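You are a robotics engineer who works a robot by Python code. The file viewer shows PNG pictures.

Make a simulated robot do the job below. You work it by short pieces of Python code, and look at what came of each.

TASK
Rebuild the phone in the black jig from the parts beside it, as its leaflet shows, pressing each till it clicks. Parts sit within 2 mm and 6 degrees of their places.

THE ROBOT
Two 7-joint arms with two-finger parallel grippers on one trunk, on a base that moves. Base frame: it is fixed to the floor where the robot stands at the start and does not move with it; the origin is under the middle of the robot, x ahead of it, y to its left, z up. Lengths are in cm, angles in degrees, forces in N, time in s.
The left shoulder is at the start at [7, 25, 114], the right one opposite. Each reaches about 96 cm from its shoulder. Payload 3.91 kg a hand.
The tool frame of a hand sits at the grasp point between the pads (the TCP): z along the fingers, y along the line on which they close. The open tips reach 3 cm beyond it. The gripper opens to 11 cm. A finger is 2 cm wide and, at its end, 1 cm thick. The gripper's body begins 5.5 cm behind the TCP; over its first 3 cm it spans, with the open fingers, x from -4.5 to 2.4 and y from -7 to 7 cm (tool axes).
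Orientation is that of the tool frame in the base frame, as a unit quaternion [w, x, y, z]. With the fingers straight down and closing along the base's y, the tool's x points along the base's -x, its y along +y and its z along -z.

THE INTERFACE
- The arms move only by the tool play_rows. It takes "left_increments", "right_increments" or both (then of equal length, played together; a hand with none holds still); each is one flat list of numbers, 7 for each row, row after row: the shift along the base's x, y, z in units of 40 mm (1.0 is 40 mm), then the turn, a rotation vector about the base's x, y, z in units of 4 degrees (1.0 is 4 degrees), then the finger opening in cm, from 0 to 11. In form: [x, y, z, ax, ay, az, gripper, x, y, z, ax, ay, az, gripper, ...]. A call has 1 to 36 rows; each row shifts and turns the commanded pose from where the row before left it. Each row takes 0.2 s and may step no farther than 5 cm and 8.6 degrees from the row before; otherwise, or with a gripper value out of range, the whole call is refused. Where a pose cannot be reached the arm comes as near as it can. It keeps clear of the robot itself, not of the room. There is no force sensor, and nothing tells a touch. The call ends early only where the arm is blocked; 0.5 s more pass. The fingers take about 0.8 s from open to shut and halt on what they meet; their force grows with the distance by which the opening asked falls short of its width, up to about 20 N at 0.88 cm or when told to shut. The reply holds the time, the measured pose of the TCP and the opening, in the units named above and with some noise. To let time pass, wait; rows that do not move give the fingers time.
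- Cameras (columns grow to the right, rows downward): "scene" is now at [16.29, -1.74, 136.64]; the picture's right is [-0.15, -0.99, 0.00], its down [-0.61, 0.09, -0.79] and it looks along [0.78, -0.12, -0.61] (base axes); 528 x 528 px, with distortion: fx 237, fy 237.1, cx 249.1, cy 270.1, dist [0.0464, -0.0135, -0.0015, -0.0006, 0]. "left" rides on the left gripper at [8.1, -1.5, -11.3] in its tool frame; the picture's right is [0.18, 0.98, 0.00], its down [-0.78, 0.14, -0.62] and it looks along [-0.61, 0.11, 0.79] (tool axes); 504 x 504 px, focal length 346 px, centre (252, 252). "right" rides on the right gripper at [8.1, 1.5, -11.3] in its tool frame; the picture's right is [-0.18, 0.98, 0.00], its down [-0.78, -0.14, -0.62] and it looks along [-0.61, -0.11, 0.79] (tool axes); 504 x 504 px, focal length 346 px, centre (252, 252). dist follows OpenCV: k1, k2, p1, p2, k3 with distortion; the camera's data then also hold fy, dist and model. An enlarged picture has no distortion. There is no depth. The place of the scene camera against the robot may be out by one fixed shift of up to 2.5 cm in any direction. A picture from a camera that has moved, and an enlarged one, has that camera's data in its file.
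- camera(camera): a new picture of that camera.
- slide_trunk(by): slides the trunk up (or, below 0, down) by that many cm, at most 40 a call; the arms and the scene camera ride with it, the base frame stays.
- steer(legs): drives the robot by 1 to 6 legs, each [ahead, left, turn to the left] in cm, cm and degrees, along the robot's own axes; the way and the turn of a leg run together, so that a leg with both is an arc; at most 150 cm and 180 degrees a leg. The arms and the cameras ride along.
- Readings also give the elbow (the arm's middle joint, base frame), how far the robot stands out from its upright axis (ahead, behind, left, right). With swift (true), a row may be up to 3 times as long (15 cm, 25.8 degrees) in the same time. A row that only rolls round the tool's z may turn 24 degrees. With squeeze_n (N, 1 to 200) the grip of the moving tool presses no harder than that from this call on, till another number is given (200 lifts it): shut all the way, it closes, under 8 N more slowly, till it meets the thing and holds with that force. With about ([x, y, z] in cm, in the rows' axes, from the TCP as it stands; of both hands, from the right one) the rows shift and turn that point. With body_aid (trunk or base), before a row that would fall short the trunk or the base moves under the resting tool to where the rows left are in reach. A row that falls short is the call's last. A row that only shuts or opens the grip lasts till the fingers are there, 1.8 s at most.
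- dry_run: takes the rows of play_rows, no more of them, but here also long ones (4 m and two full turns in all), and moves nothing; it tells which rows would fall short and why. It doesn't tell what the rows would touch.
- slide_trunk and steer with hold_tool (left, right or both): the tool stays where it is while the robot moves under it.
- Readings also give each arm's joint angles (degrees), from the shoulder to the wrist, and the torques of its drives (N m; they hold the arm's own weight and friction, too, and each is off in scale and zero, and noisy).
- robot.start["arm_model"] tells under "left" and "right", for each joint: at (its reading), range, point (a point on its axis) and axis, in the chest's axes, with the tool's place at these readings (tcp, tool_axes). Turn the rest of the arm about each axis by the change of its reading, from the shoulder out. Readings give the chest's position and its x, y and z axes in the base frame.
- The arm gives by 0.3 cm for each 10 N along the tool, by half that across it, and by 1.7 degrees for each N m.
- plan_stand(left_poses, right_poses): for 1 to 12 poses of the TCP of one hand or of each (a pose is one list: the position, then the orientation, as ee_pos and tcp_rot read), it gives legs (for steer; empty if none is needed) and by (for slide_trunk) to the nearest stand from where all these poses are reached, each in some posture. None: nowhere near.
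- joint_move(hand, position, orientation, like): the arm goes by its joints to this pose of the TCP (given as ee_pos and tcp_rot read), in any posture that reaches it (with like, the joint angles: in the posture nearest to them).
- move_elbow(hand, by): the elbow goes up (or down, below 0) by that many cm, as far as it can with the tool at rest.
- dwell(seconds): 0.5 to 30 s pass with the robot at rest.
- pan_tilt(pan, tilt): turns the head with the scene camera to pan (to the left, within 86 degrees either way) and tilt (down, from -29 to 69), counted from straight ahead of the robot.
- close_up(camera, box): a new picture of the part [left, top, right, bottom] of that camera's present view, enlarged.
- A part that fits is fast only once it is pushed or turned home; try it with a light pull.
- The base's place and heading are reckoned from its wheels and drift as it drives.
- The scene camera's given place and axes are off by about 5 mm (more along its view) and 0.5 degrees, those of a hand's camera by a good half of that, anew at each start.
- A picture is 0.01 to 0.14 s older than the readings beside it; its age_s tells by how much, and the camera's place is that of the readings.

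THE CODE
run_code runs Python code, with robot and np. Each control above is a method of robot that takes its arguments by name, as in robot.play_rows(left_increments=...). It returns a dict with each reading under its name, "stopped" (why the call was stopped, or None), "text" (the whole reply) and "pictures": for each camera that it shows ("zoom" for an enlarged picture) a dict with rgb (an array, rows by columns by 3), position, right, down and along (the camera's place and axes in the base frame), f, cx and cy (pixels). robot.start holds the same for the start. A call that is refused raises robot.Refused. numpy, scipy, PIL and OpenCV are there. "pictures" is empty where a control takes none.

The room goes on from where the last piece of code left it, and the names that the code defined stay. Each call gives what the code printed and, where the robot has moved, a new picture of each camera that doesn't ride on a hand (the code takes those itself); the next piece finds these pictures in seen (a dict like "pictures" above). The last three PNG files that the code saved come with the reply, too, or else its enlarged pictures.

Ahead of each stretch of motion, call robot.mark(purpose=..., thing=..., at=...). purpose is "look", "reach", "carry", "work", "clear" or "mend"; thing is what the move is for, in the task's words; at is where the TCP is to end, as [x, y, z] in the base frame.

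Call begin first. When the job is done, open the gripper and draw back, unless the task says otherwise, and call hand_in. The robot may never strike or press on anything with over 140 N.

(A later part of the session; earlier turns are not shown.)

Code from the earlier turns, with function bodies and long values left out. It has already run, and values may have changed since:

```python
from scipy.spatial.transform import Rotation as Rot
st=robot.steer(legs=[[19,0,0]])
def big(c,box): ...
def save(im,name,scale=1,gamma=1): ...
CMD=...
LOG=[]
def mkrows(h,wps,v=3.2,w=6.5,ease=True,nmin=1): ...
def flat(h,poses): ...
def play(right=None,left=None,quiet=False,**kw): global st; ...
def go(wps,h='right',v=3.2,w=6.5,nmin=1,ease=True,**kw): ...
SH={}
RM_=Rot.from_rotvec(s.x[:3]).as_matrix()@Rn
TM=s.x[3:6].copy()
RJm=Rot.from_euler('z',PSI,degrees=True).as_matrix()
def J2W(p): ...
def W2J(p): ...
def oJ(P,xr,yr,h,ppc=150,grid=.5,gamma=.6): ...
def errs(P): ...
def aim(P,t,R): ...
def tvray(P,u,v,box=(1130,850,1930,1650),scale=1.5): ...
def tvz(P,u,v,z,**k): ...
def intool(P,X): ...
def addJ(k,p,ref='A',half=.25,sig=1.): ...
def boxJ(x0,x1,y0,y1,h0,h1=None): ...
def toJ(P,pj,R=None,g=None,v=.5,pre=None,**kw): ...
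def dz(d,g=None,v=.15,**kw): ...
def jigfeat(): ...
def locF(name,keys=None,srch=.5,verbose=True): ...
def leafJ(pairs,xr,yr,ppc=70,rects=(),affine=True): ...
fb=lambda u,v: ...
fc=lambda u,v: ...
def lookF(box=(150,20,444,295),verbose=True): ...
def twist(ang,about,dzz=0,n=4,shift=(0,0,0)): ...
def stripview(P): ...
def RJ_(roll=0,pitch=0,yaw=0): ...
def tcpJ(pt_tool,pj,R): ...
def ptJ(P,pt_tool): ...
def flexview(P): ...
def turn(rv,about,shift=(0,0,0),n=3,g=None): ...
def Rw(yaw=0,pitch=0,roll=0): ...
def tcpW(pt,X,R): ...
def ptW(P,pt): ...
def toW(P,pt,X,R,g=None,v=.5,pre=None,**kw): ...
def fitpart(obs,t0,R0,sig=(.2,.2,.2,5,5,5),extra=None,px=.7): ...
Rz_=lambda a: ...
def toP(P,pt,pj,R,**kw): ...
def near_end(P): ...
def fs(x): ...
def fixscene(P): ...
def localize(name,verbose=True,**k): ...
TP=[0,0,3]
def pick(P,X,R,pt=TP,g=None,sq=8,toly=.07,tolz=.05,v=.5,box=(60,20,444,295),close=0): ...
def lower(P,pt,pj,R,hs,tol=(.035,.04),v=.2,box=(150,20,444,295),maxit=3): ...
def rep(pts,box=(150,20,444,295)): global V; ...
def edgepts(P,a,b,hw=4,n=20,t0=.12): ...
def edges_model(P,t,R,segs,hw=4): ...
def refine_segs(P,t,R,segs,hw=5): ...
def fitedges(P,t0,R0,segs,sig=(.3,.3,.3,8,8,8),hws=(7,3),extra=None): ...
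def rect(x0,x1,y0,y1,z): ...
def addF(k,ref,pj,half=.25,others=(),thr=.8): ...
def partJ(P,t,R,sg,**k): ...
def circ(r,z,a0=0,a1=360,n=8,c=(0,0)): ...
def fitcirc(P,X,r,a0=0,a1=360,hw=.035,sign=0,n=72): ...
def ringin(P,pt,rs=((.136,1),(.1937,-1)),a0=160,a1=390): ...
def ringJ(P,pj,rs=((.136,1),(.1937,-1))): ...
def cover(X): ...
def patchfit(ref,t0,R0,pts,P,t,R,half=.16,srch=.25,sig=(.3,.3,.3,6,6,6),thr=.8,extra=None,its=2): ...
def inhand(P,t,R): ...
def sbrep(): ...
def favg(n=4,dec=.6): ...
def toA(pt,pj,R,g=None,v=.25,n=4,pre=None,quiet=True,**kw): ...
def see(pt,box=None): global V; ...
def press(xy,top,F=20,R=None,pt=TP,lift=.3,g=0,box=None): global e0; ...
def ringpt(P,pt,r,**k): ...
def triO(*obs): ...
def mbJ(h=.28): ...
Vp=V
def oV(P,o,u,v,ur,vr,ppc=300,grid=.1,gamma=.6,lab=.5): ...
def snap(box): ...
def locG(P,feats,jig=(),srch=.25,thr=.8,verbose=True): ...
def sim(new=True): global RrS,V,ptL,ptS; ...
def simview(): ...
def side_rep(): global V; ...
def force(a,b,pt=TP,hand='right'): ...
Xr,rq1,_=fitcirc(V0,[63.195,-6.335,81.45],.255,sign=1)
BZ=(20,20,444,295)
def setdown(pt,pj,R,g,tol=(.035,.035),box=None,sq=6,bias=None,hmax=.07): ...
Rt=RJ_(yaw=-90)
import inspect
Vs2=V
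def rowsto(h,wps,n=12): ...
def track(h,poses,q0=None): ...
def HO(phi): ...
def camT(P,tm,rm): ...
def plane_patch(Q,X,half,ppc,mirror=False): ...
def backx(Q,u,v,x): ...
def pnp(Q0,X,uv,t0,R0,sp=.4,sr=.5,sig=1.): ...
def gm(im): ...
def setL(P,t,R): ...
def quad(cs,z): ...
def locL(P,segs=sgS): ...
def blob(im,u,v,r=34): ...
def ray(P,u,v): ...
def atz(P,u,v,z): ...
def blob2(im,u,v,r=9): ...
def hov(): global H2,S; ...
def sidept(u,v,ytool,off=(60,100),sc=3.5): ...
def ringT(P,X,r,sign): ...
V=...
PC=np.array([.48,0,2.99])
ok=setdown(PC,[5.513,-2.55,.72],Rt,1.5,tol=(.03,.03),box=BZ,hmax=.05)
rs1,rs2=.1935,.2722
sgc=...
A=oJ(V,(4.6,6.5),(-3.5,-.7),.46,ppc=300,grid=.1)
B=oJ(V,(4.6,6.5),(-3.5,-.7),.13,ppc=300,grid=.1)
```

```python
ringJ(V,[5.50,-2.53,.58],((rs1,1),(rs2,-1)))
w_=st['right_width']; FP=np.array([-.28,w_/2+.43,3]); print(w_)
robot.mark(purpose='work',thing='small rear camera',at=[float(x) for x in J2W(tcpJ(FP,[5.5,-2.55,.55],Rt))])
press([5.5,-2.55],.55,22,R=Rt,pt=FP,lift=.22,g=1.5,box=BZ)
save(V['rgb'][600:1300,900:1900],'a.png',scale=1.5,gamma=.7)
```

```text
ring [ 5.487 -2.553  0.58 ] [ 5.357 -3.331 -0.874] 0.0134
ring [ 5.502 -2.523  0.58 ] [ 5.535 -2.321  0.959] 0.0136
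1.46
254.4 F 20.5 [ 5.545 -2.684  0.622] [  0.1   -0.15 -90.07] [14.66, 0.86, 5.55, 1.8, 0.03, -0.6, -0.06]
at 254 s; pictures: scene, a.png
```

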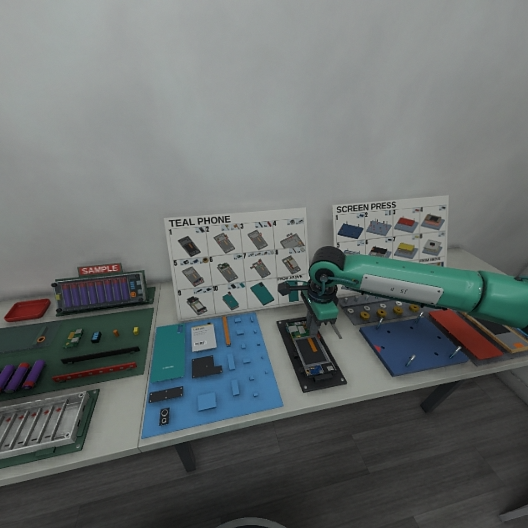

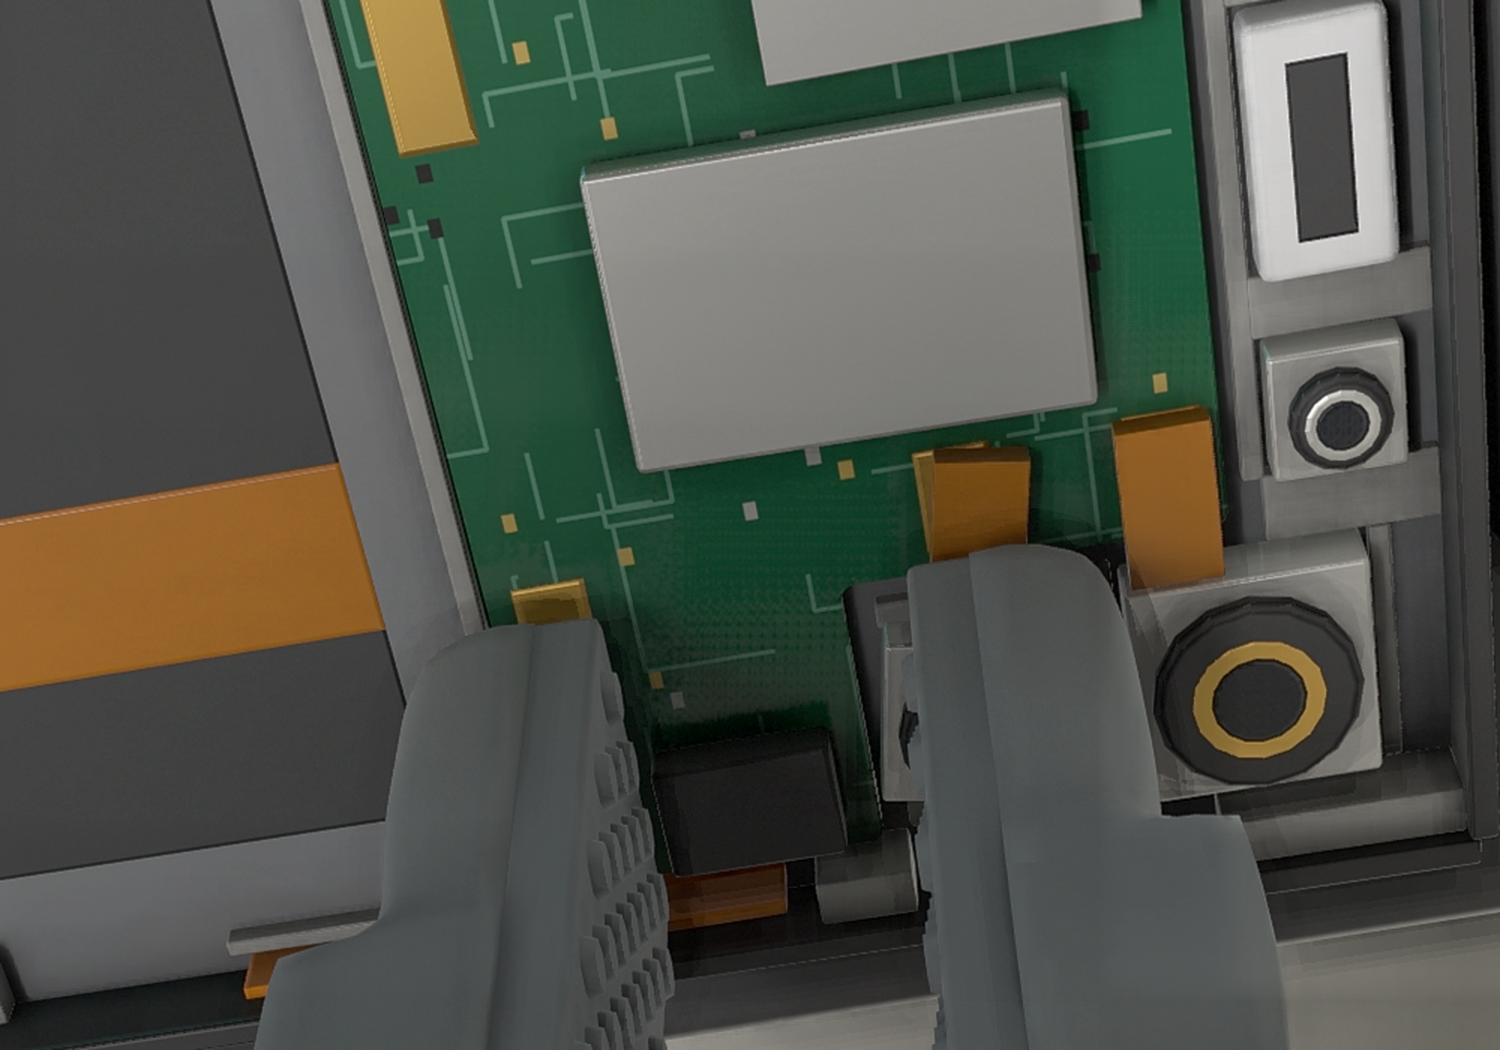

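```python
Vq=V
A=oJ(V,(4.5,6.6),(-3.7,-.7),.40,ppc=300,grid=.1); B=oJ(V,(4.5,6.6),(-3.7,-.7),.13,ppc=300,grid=.1)
save(np.hstack([A,B]),'a.png')
print(errs(V)); print(force(-2,-1) if True else '')
for t,c,s in LOG[-5:]: print(t,W2J(c['right'][0]),s['right_joint torques'])
```

```text
(array([-0.044,  0.088,  0.634]), array([[ 1.   , -0.016, -0.007],
       [ 0.016,  1.   ,  0.005],
       [ 0.007, -0.005,  1.   ]]))
254.4 [-4.52 -1.29 -4.46 -0.73  0.02 -0.57 -0.06] F [-1.4 -2.2 11.7] res [ 0.59 -0.15 -0.72 -0.08  0.01 -0.   -0.06]
[[ 0.313  0.     0.473]
 [ 0.005 -0.537 -0.001]
 [ 0.243  0.115  0.369]
 [-0.283  0.256  0.07 ]
 [-0.186  0.116 -0.001]
 [-0.116 -0.187  0.   ]
 [-0.     0.    -0.   ]]
251.2 [ 5.593 -3.251  3.716] [18.93, 3.95, 8.78, 2.72, -0.11, 0.11, -0.06]
251.5 [ 5.564 -3.26   3.714] [18.75, 3.77, 8.79, 2.31, 0.0, 0.15, 0.01]
252.1 [ 5.564 -3.26   3.714] [19.8, 3.64, 9.57, 1.35, -0.33, 0.06, 0.04]
253.3 [ 4.42  -2.486  3.865] [19.18, 2.15, 10.01, 2.53, 0.01, -0.03, 0.0]
254.4 [ 4.42  -2.486  2.985] [14.66, 0.86, 5.55, 1.8, 0.03, -0.6, -0.06]
at 254 s; pictures: a.png
```

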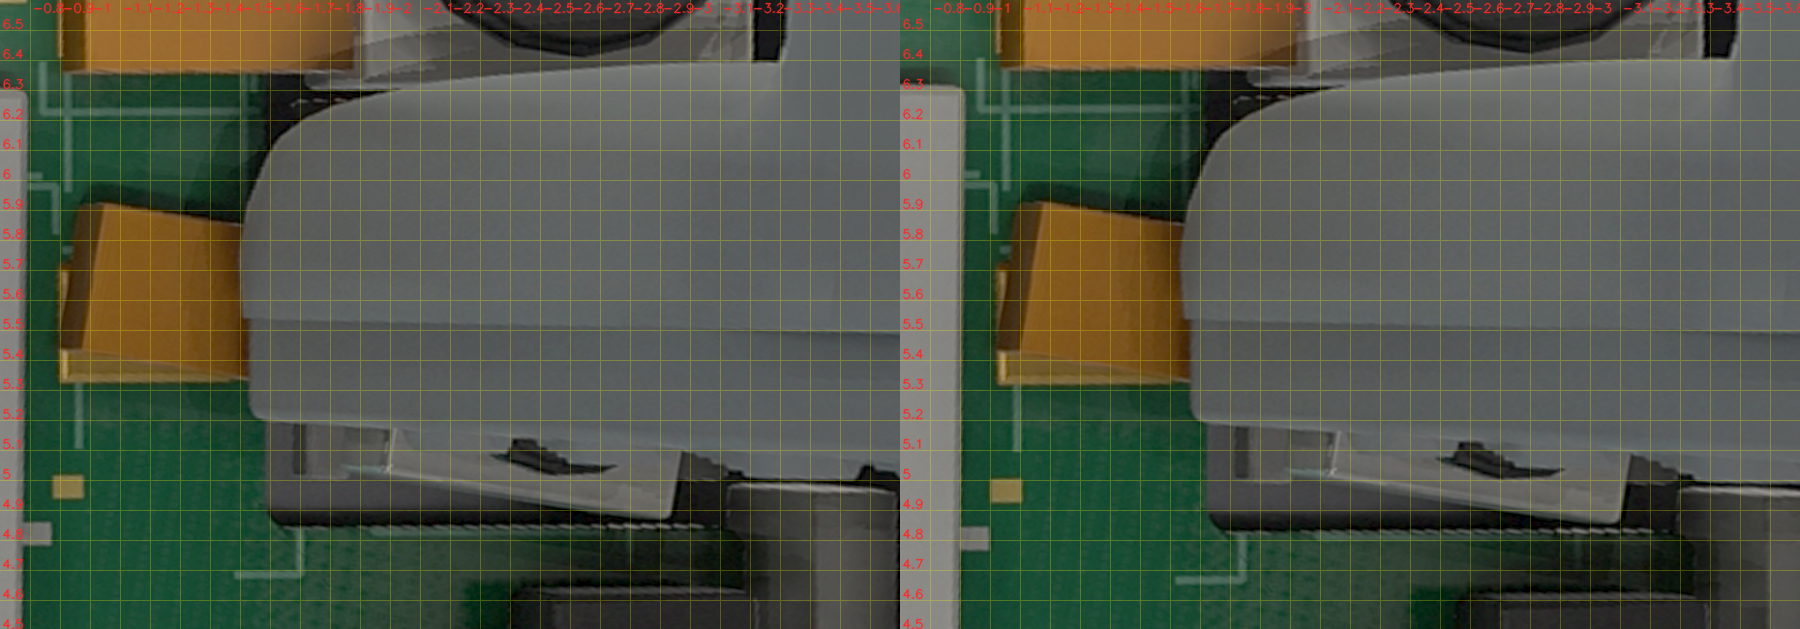

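```python
names=list(SH)[-6:]; print(names)
Vr=SH[names[-2]]; print(ptJ(Vr,TP))
ringJ(Vr,[5.505,-2.625,.58],((rs1,1),(rs2,-1)))
for n in names[1:4]:
    P=SH[n]; print(n,[ (np.round(b[0],3),round(b[1],4)) for b in (ringT(P,[.46,0,2.87],.193,1),ringT(P,[.46,0,2.87],.272,-1))])
t1,R1_=partJ(Vr,J2W([5.505,-2.58,.5]),RJm,sgc,hws=(6,3),sig=(.3,.3,.1,8,8,8))
S=fixscene(big('scene',[296,318,332,354])); save(S['rgb'],'a.png',scale=1200/S['rgb'].shape[1],gamma=.6)
save(Vq['rgb'][850:1250,1400:1750],'b.png',scale=3.5,gamma=.55)
```

```text
['v170', 'v171', 'v172', 'v173', 'v174', 'v175']
[ 5.441 -3.075  0.744]
ring [ 5.502 -2.628  0.58 ] [ 5.519 -2.524  0.774] 0.001
ring [ 5.501 -2.627  0.58 ] [ 5.516 -2.535  0.751] 0.0015
v171 [(array([ 0.461, -0.002,  2.87 ]), np.float64(0.1935)), (array([ 0.462, -0.002,  2.87 ]), np.float64(0.272))]
v172 [(array([ 0.461, -0.002,  2.87 ]), np.float64(0.1935)), (array([ 0.462, -0.002,  2.87 ]), np.float64(0.272))]
v173 [(array([ 0.461, -0.002,  2.87 ]), np.float64(0.1935)), (array([ 0.462, -0.002,  2.87 ]), np.float64(0.272))]
edges d [ 0.066  0.411  0.77   4.965 -0.508  0.323] sd [0.002 0.013 0.024 0.187 0.347 0.051] res 0.81
part J [ 5.591 -2.173  1.27 ] [ 4.9 -0.8  0.3]
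at 254 s; pictures: a.png, b.png
```

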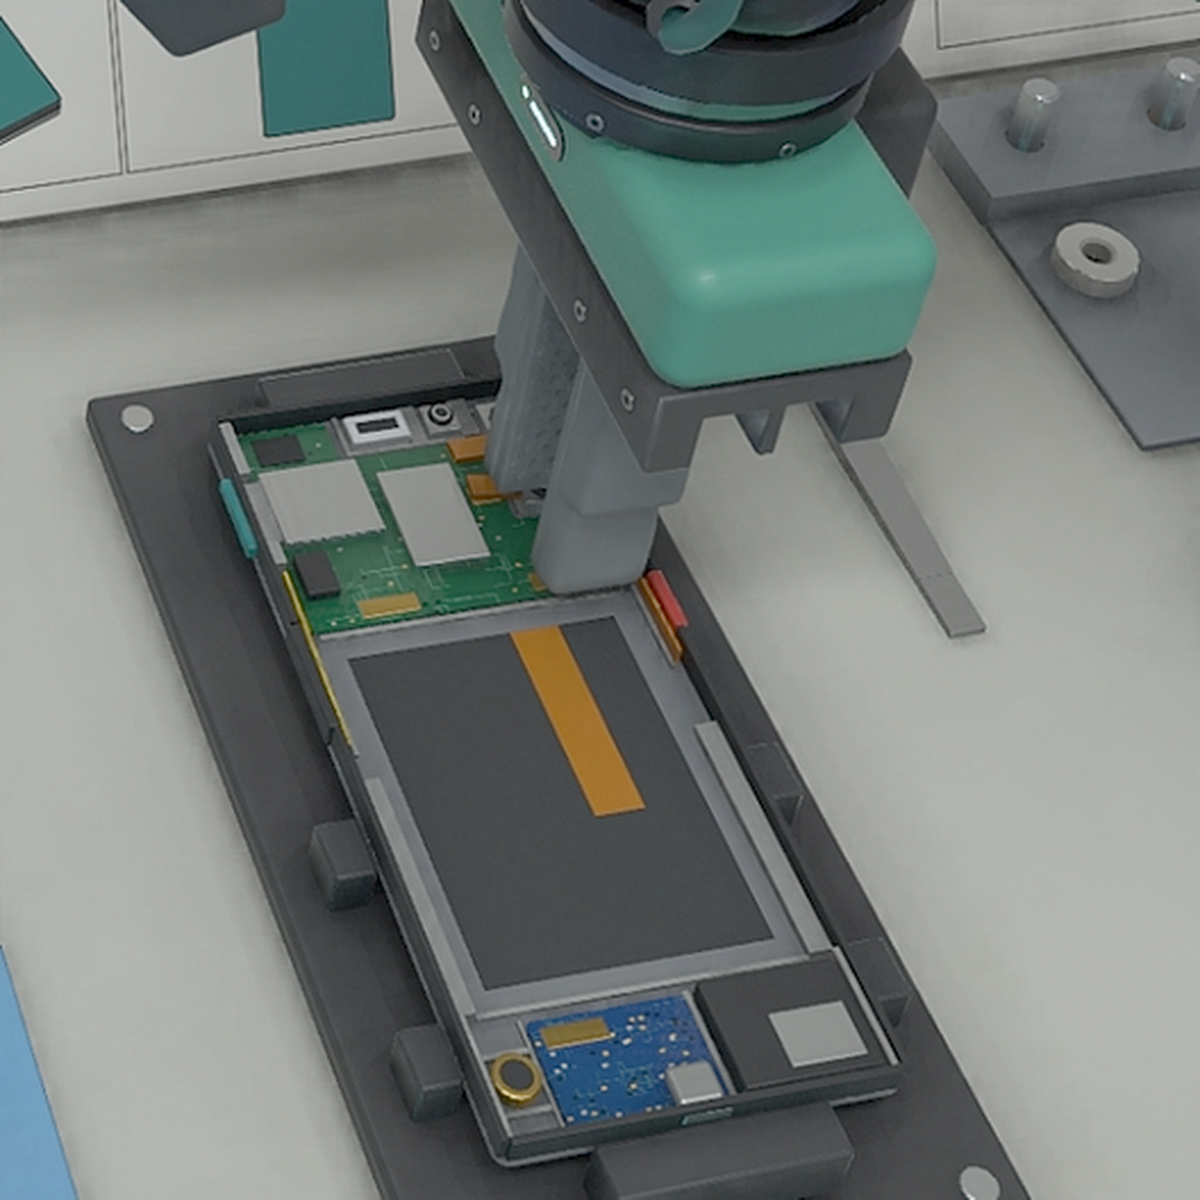

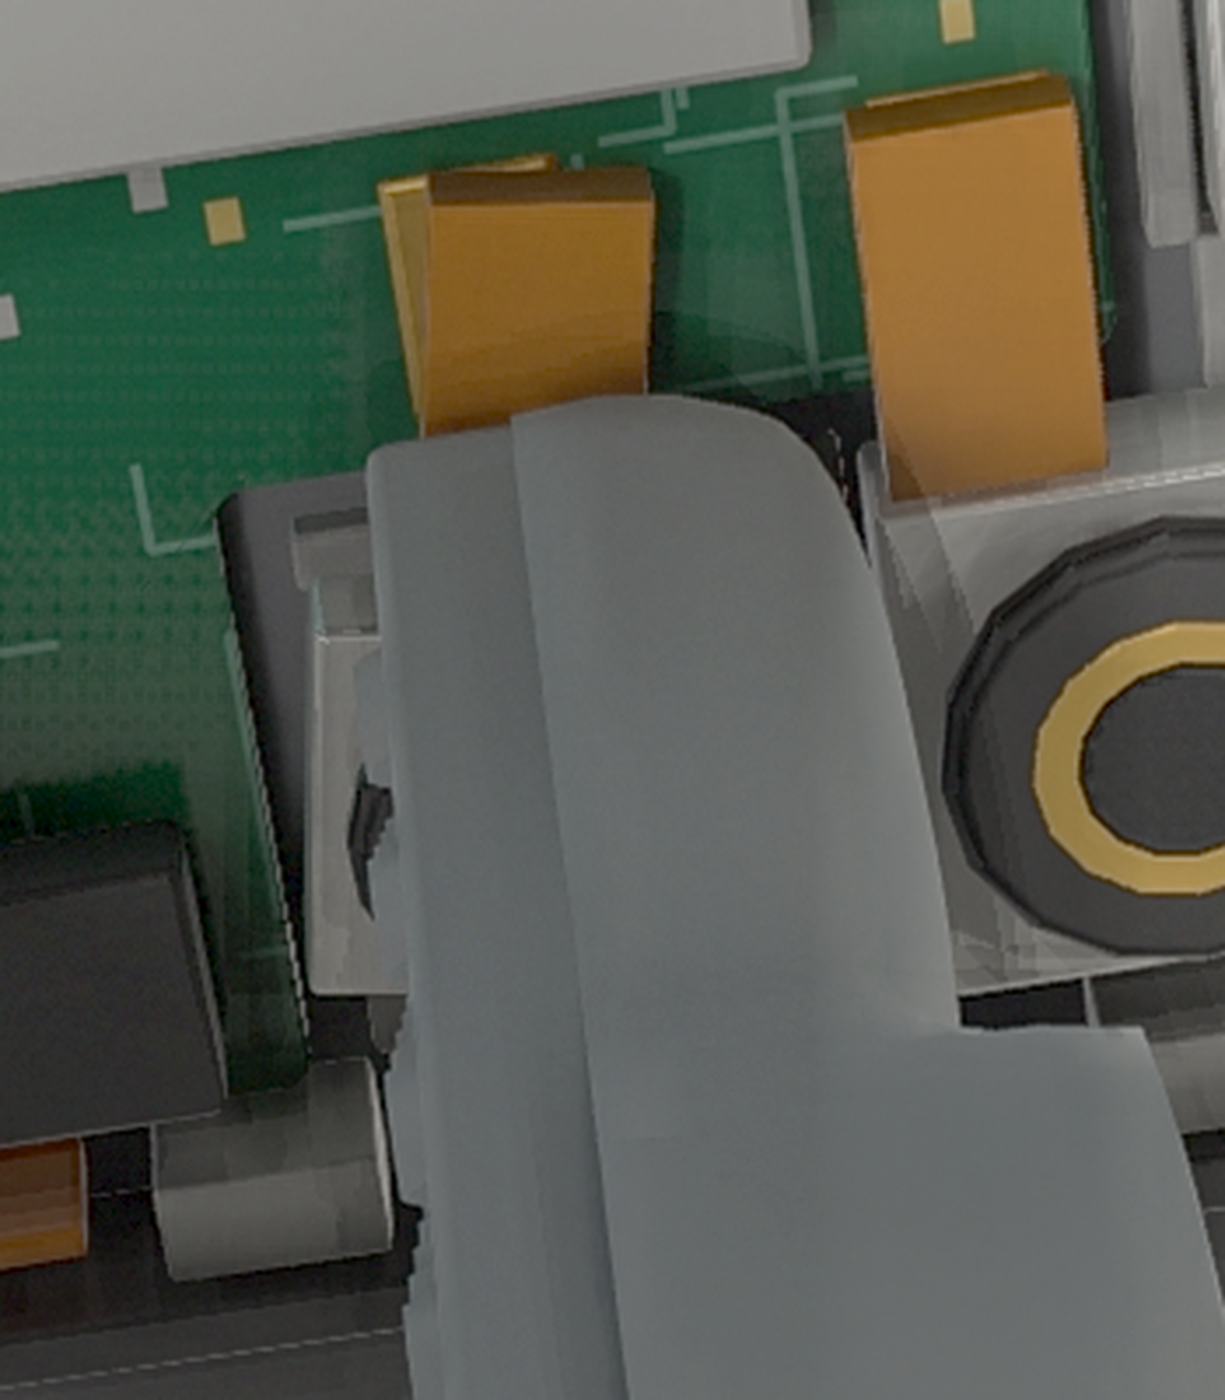

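```python
robot.mark(purpose='mend',thing='small rear camera',at=[float(x) for x in CMD['right'][0]+[0,0,1.3]])
dz(1.25,v=.35,quiet=True); see(FP,BZ)
A=oJ(V,(4.5,6.6),(-3.5,-.5),.40,ppc=400,grid=.25)
save(A,'a.png'); save(V['rgb'][850:1300,1350:1800],'b.png',scale=3,gamma=.55)
```

```text
t 255.9 [ 5.483 -2.611  1.224] [ -0.26   0.08 -90.04] e [-0.092  0.147 -0.005]
at 256 s; pictures: scene, a.png, b.png
```

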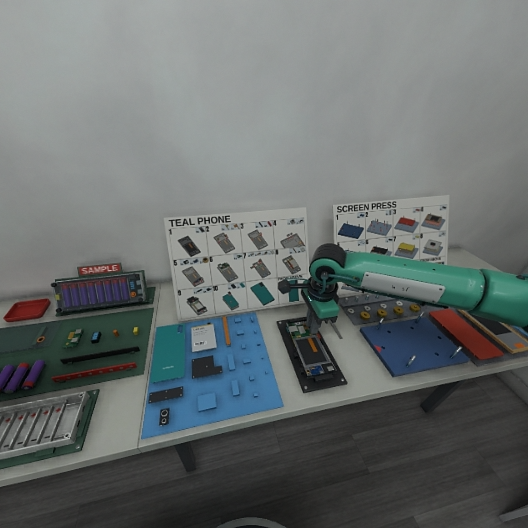

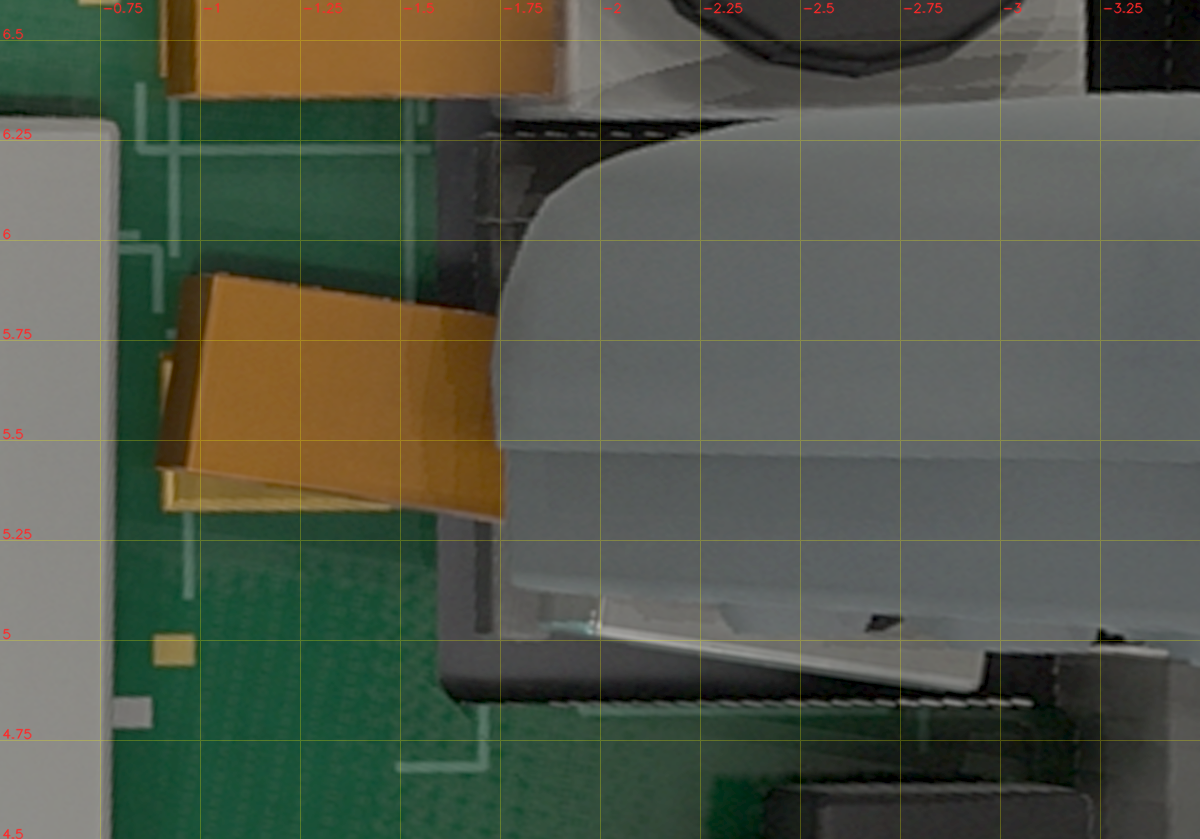

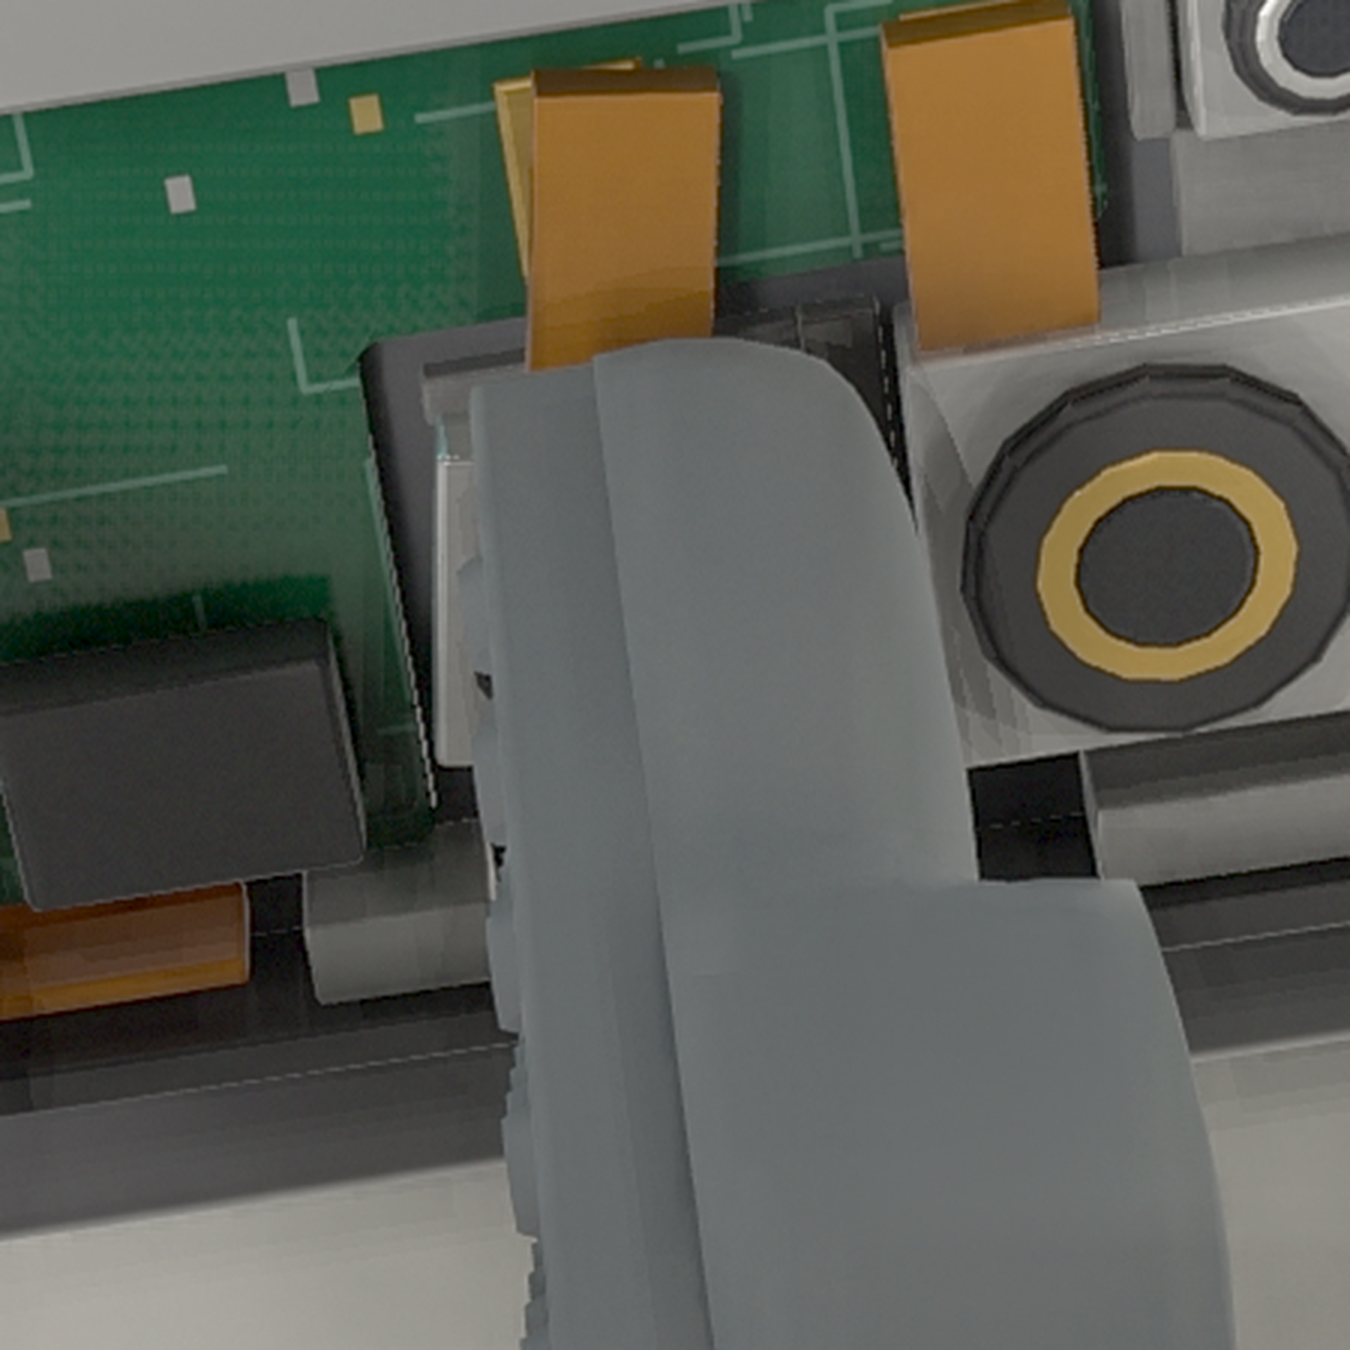

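```python
FP=np.array([-.38,w_/2+.40,3]); Rm9=Rz_(-9)@Rt
e,Re=errs(V); print(e)
pa=J2W(tcpJ(FP,[5.44,-2.55,.85],Rm9))-e; pb=J2W(tcpJ(FP,[5.44,-2.55,.50],Rm9))-e
go([(pa,Re.T@Rm9,None)],v=.3,w=4,quiet=True)
go([(pb,Re.T@Rm9,None)],v=.15,quiet=True); e0=e[2]; rep([FP],BZ)
A=oJ(V,(4.5,6.6),(-3.5,-.5),.40,ppc=400,grid=.25); save(A,'a.png')
```

```text
[-0.092  0.147 -0.005]
257.9 F 5.4 [ 5.428 -2.59   0.664] [ -0.02  -0.2  -99.17] [17.87, 3.46, 8.24, 3.18, -0.12, 0.09, 0.03]
at 258 s; pictures: scene, a.png
```

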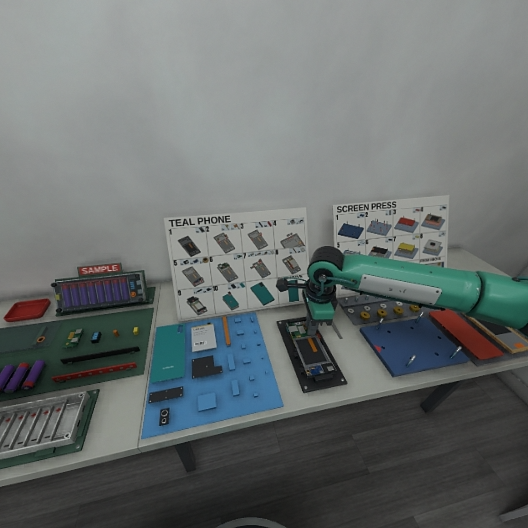

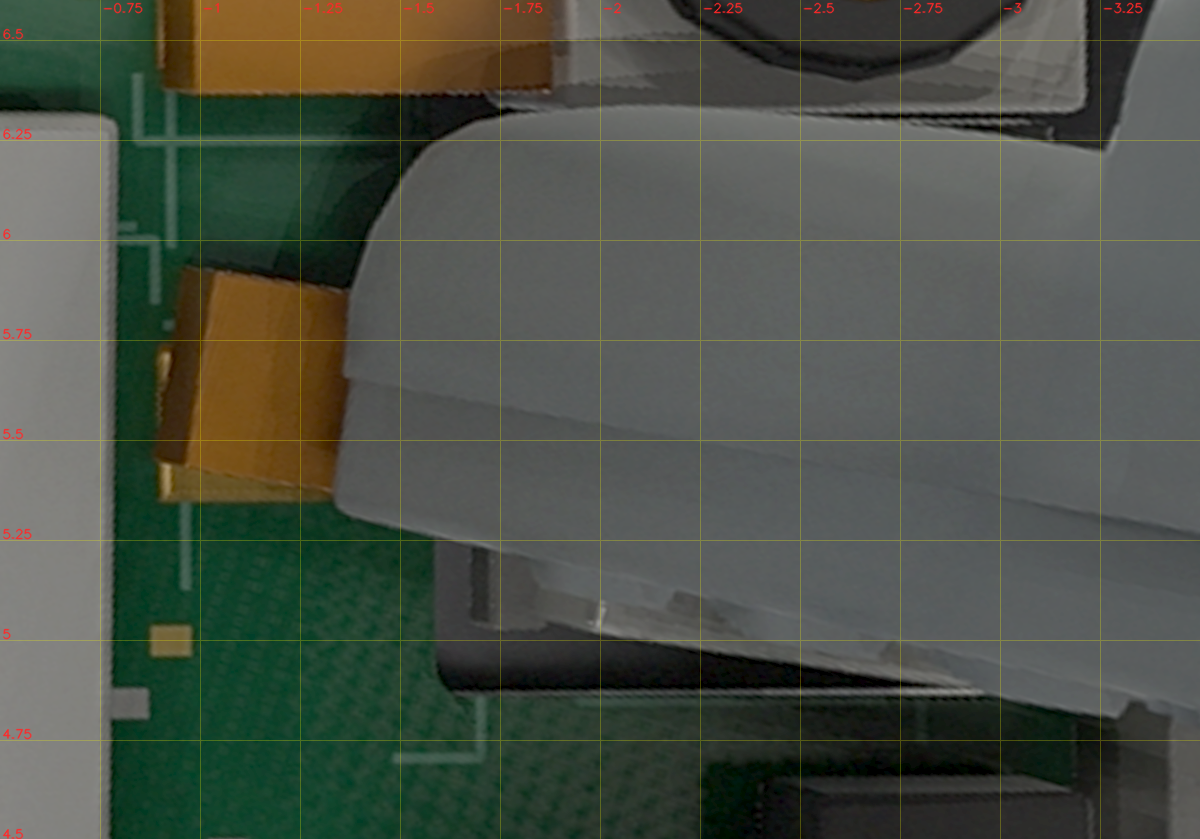

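```python
def twist(pt,ang,d=(0,0,0),w=2.5,v=.3):
    p,R_,g=CMD['right']; c=p+R_@pt; R2=Rz_(ang)@R_; return go([(c+RJm@np.array(d)-R2@pt,R2,None)],v=v,w=w,quiet=True)
twist(FP,9,(.09,.02,0)); rep([FP],BZ)
A=oJ(V,(4.5,6.6),(-3.5,-.5),.40,ppc=400,grid=.25); save(A,'a.png')
```

```text
259.4 F 4.8 [ 5.491 -2.603  0.646] [  0.18   0.1  -90.46] [17.69, 2.14, 8.85, 3.47, 0.07, -0.45, -0.1]
at 259 s; pictures: scene, a.png
```

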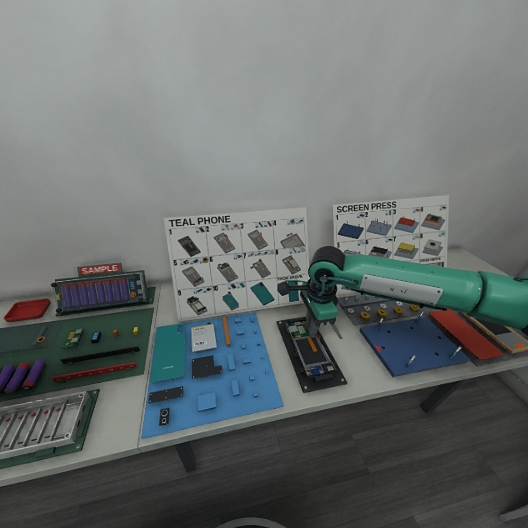

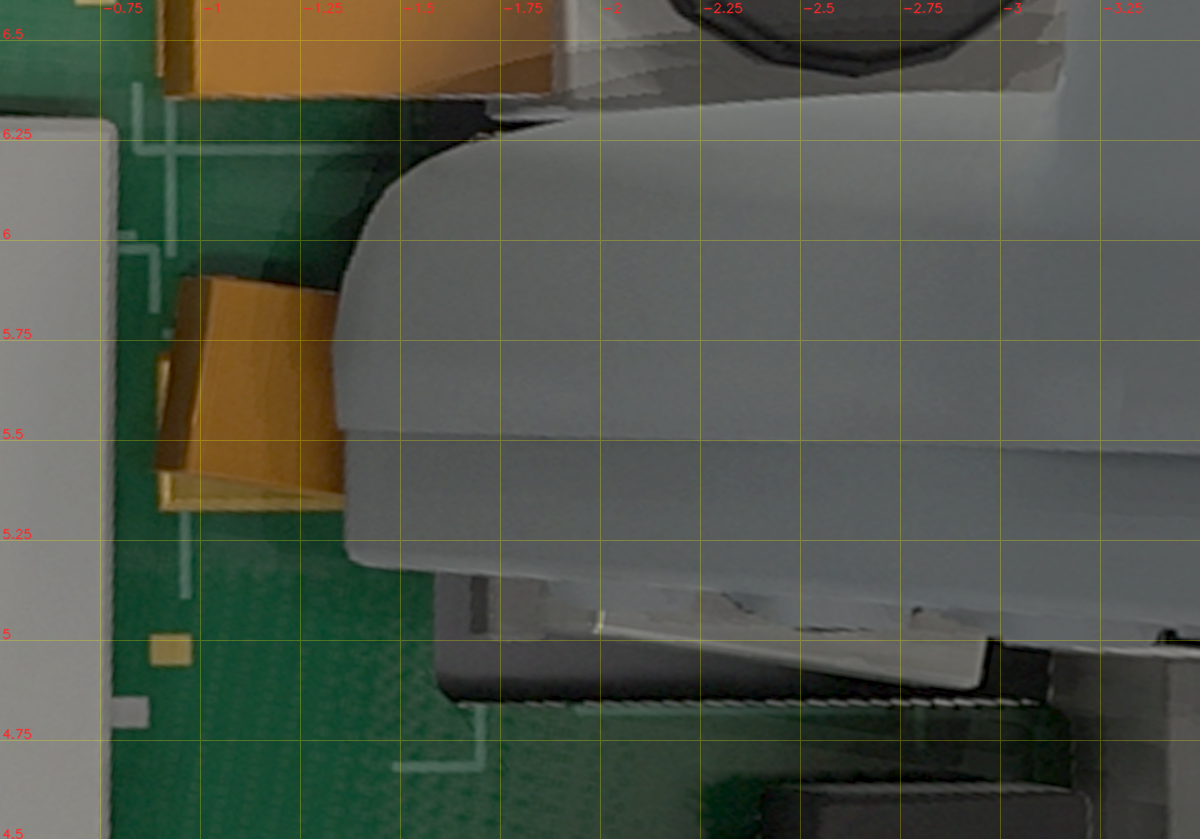

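```python
Rx_=lambda a:Rot.from_euler('x',a,degrees=True).as_matrix()
Rp=RJm@Rx_(-17)@RJm.T@Rt; CP=np.array([1.03,0,3.115]); e=np.array([-.09,.15,-.005])
ph=J2W(tcpJ(CP,[5.53,-1.17,.72],Rp))-e
robot.mark(purpose='mend',thing='small rear camera',at=[float(x) for x in ph-[0,0,.38]])
p0=CMD['right'][0]
go([(p0+[0,0,.55],None,None),(ph+[0,0,.1],Re.T@Rp,1.05),(ph,Re.T@Rp,1.05)],v=.45,w=4.5,quiet=True)
see(CP,BZ); print(st['right_width'])
save(V['rgb'],'a.png',scale=.7,gamma=.7)
A=oJ(V,(4.4,7.4),(-3.5,-.5),.41,ppc=350,grid=.25); save(A,'b.png')
```

```text
t 261.7 [ 5.44  -1.135  0.646] [ -0.05 -17.13 -90.4 ] e [-0.18   0.188 -0.079]
1.24
at 262 s; pictures: scene, a.png, b.png
```

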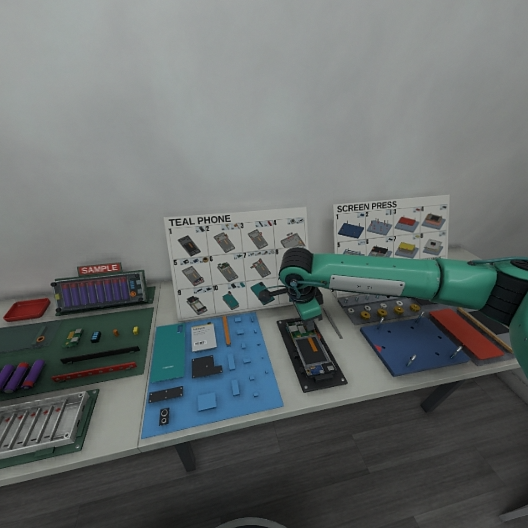

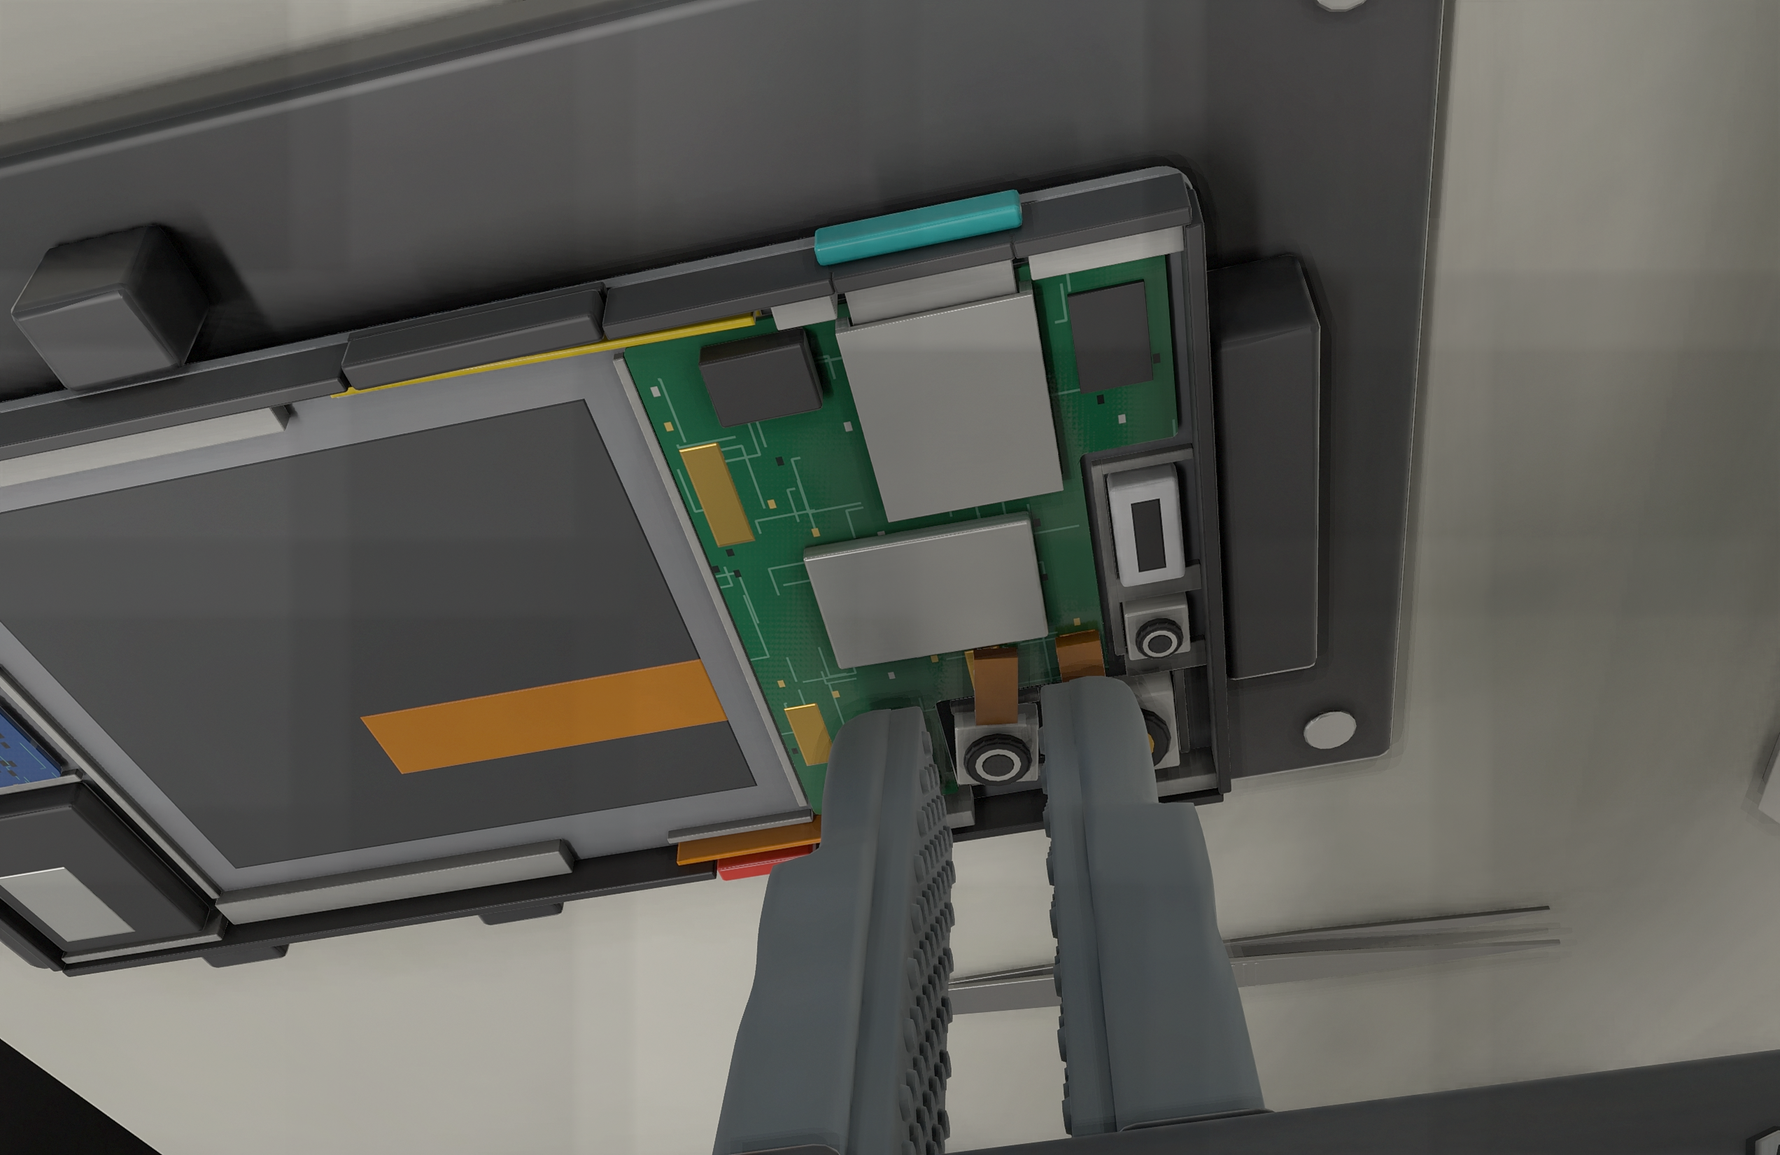

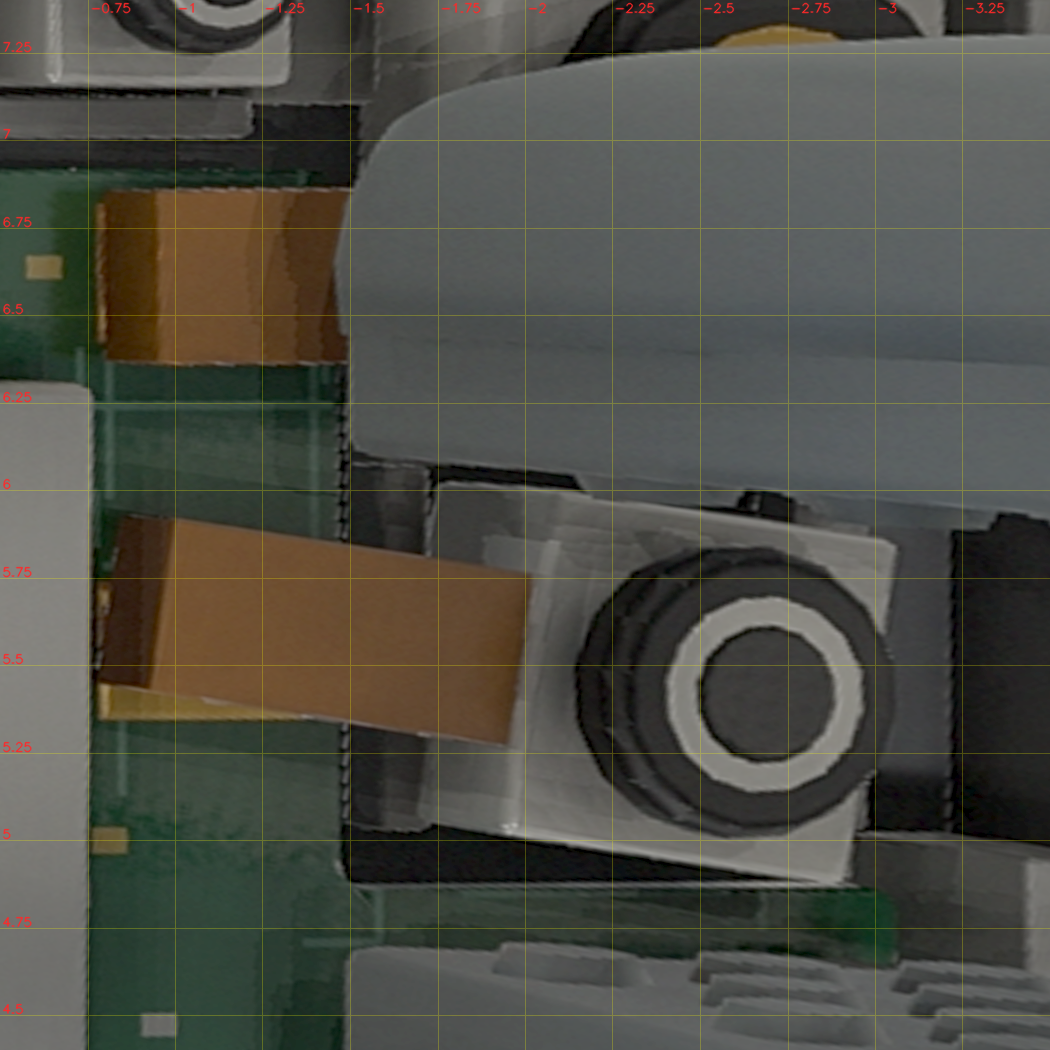

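```python
Vb=V
def tiltR(a,b,R):
    z=RJm@np.array([a,b,-1.]); z/=np.linalg.norm(z)
    y=R[:,1]-z*(z@R[:,1]); 
    x=R[:,0]-z*(z@R[:,0]); x/=np.linalg.norm(x); return np.c_[x,np.cross(z,x),z]
def tiltY(a,b,R):
    z=RJm@np.array([a,b,-1.]); z/=np.linalg.norm(z); y=np.cross(z,R[:,0]); y/=np.linalg.norm(y); return np.c_[np.cross(y,z),y,z]
# keep the finger's lower edge (tool y) in the plane x = const
z=RJm@np.array([.42,.27,-1.]); z/=np.linalg.norm(z); y=RJm@np.array([0,1,.27]); y/=np.linalg.norm(y); RB=np.c_[np.cross(y,z),y,z]
print(RJm.T@RB)
wB=2.9; KP=np.array([1.03,wB/2,3.115])
def fingerpts(w,sgn): return np.array([[x,sgn*(w/2+t),zz] for x in(1.03,-1.03) for t in(0,1.05) for zz in(3.115,)])
T_=tcpJ(KP,[6.02,-1.45,.24],RB)
for sg_ in(1,-1): print(np.round(T_+fingerpts(wB,sg_)@(RJm.T@RB).T,2))
e=np.array([-.14,.17,-.05]); ph=J2W(tcpJ(KP,[6.02,-1.45,.7],RB))-e; p0=CMD['right'][0]
rows=mkrows('right',[(p0+[0,0,1.2],None,1.4),(ph+[0,0,1.5],Re.T@RB,wB),(ph,Re.T@RB,wB)],v=.8,w=7)
print(len(rows),robot.dry_run(right_increments=flat('right',rows))['text'])
low=[min((W2J(p+R_@q))[2] for sg_ in(1,-1) for q in fingerpts(g,sg_)) for p,R_,g in rows]; print(np.round(low,2))
```

```text
[[-0.927  0.     0.376]
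 [ 0.098  0.965  0.242]
 [-0.363  0.261 -0.895]]
[[ 6.02 -1.45  0.24]
 [ 6.02 -0.44  0.51]
 [ 7.93 -1.65  0.99]
 [ 7.93 -0.64  1.26]]
[[ 6.02 -4.25 -0.52]
 [ 6.02 -5.26 -0.79]
 [ 7.93 -4.45  0.23]
 [ 7.93 -5.47 -0.04]]
18 every row is in reach
[ 1.12  1.9   1.88  1.82  1.77  1.71  1.65  1.59  1.54  1.48  1.42  1.37  1.32  1.27  1.23  0.58 -0.01 -0.28]
at 262 s; pictures: scene
```

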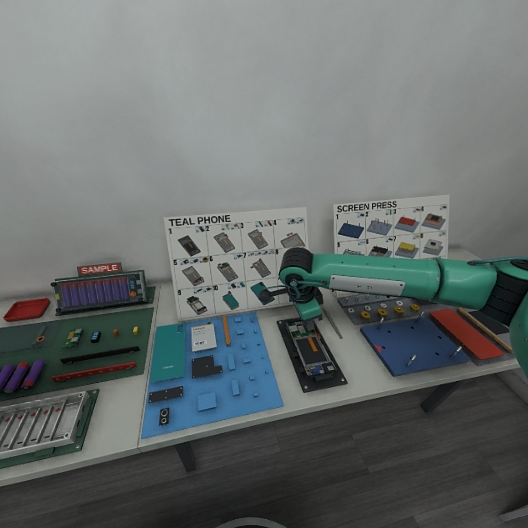

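```python
robot.mark(purpose='mend',thing='small rear camera',at=[float(x) for x in ph-[0,0,.46]])
play(right=rows,quiet=True); w_=st['right_width']; KP=np.array([1.03,w_/2,3.115]); print(w_)
see(KP,BZ)
save(V['rgb'],'a.png',scale=.7,gamma=.7)
A=oJ(V,(4.4,7.4),(-4.5,-.3),.35,ppc=300,grid=.25); save(A,'b.png')
```

```text
2.89
t 265.6 [ 5.962 -1.652  0.751] [ 16.29 -21.05  -6.68] e [-0.202 -0.032  0.   ]
at 266 s; pictures: scene, a.png, b.png
```

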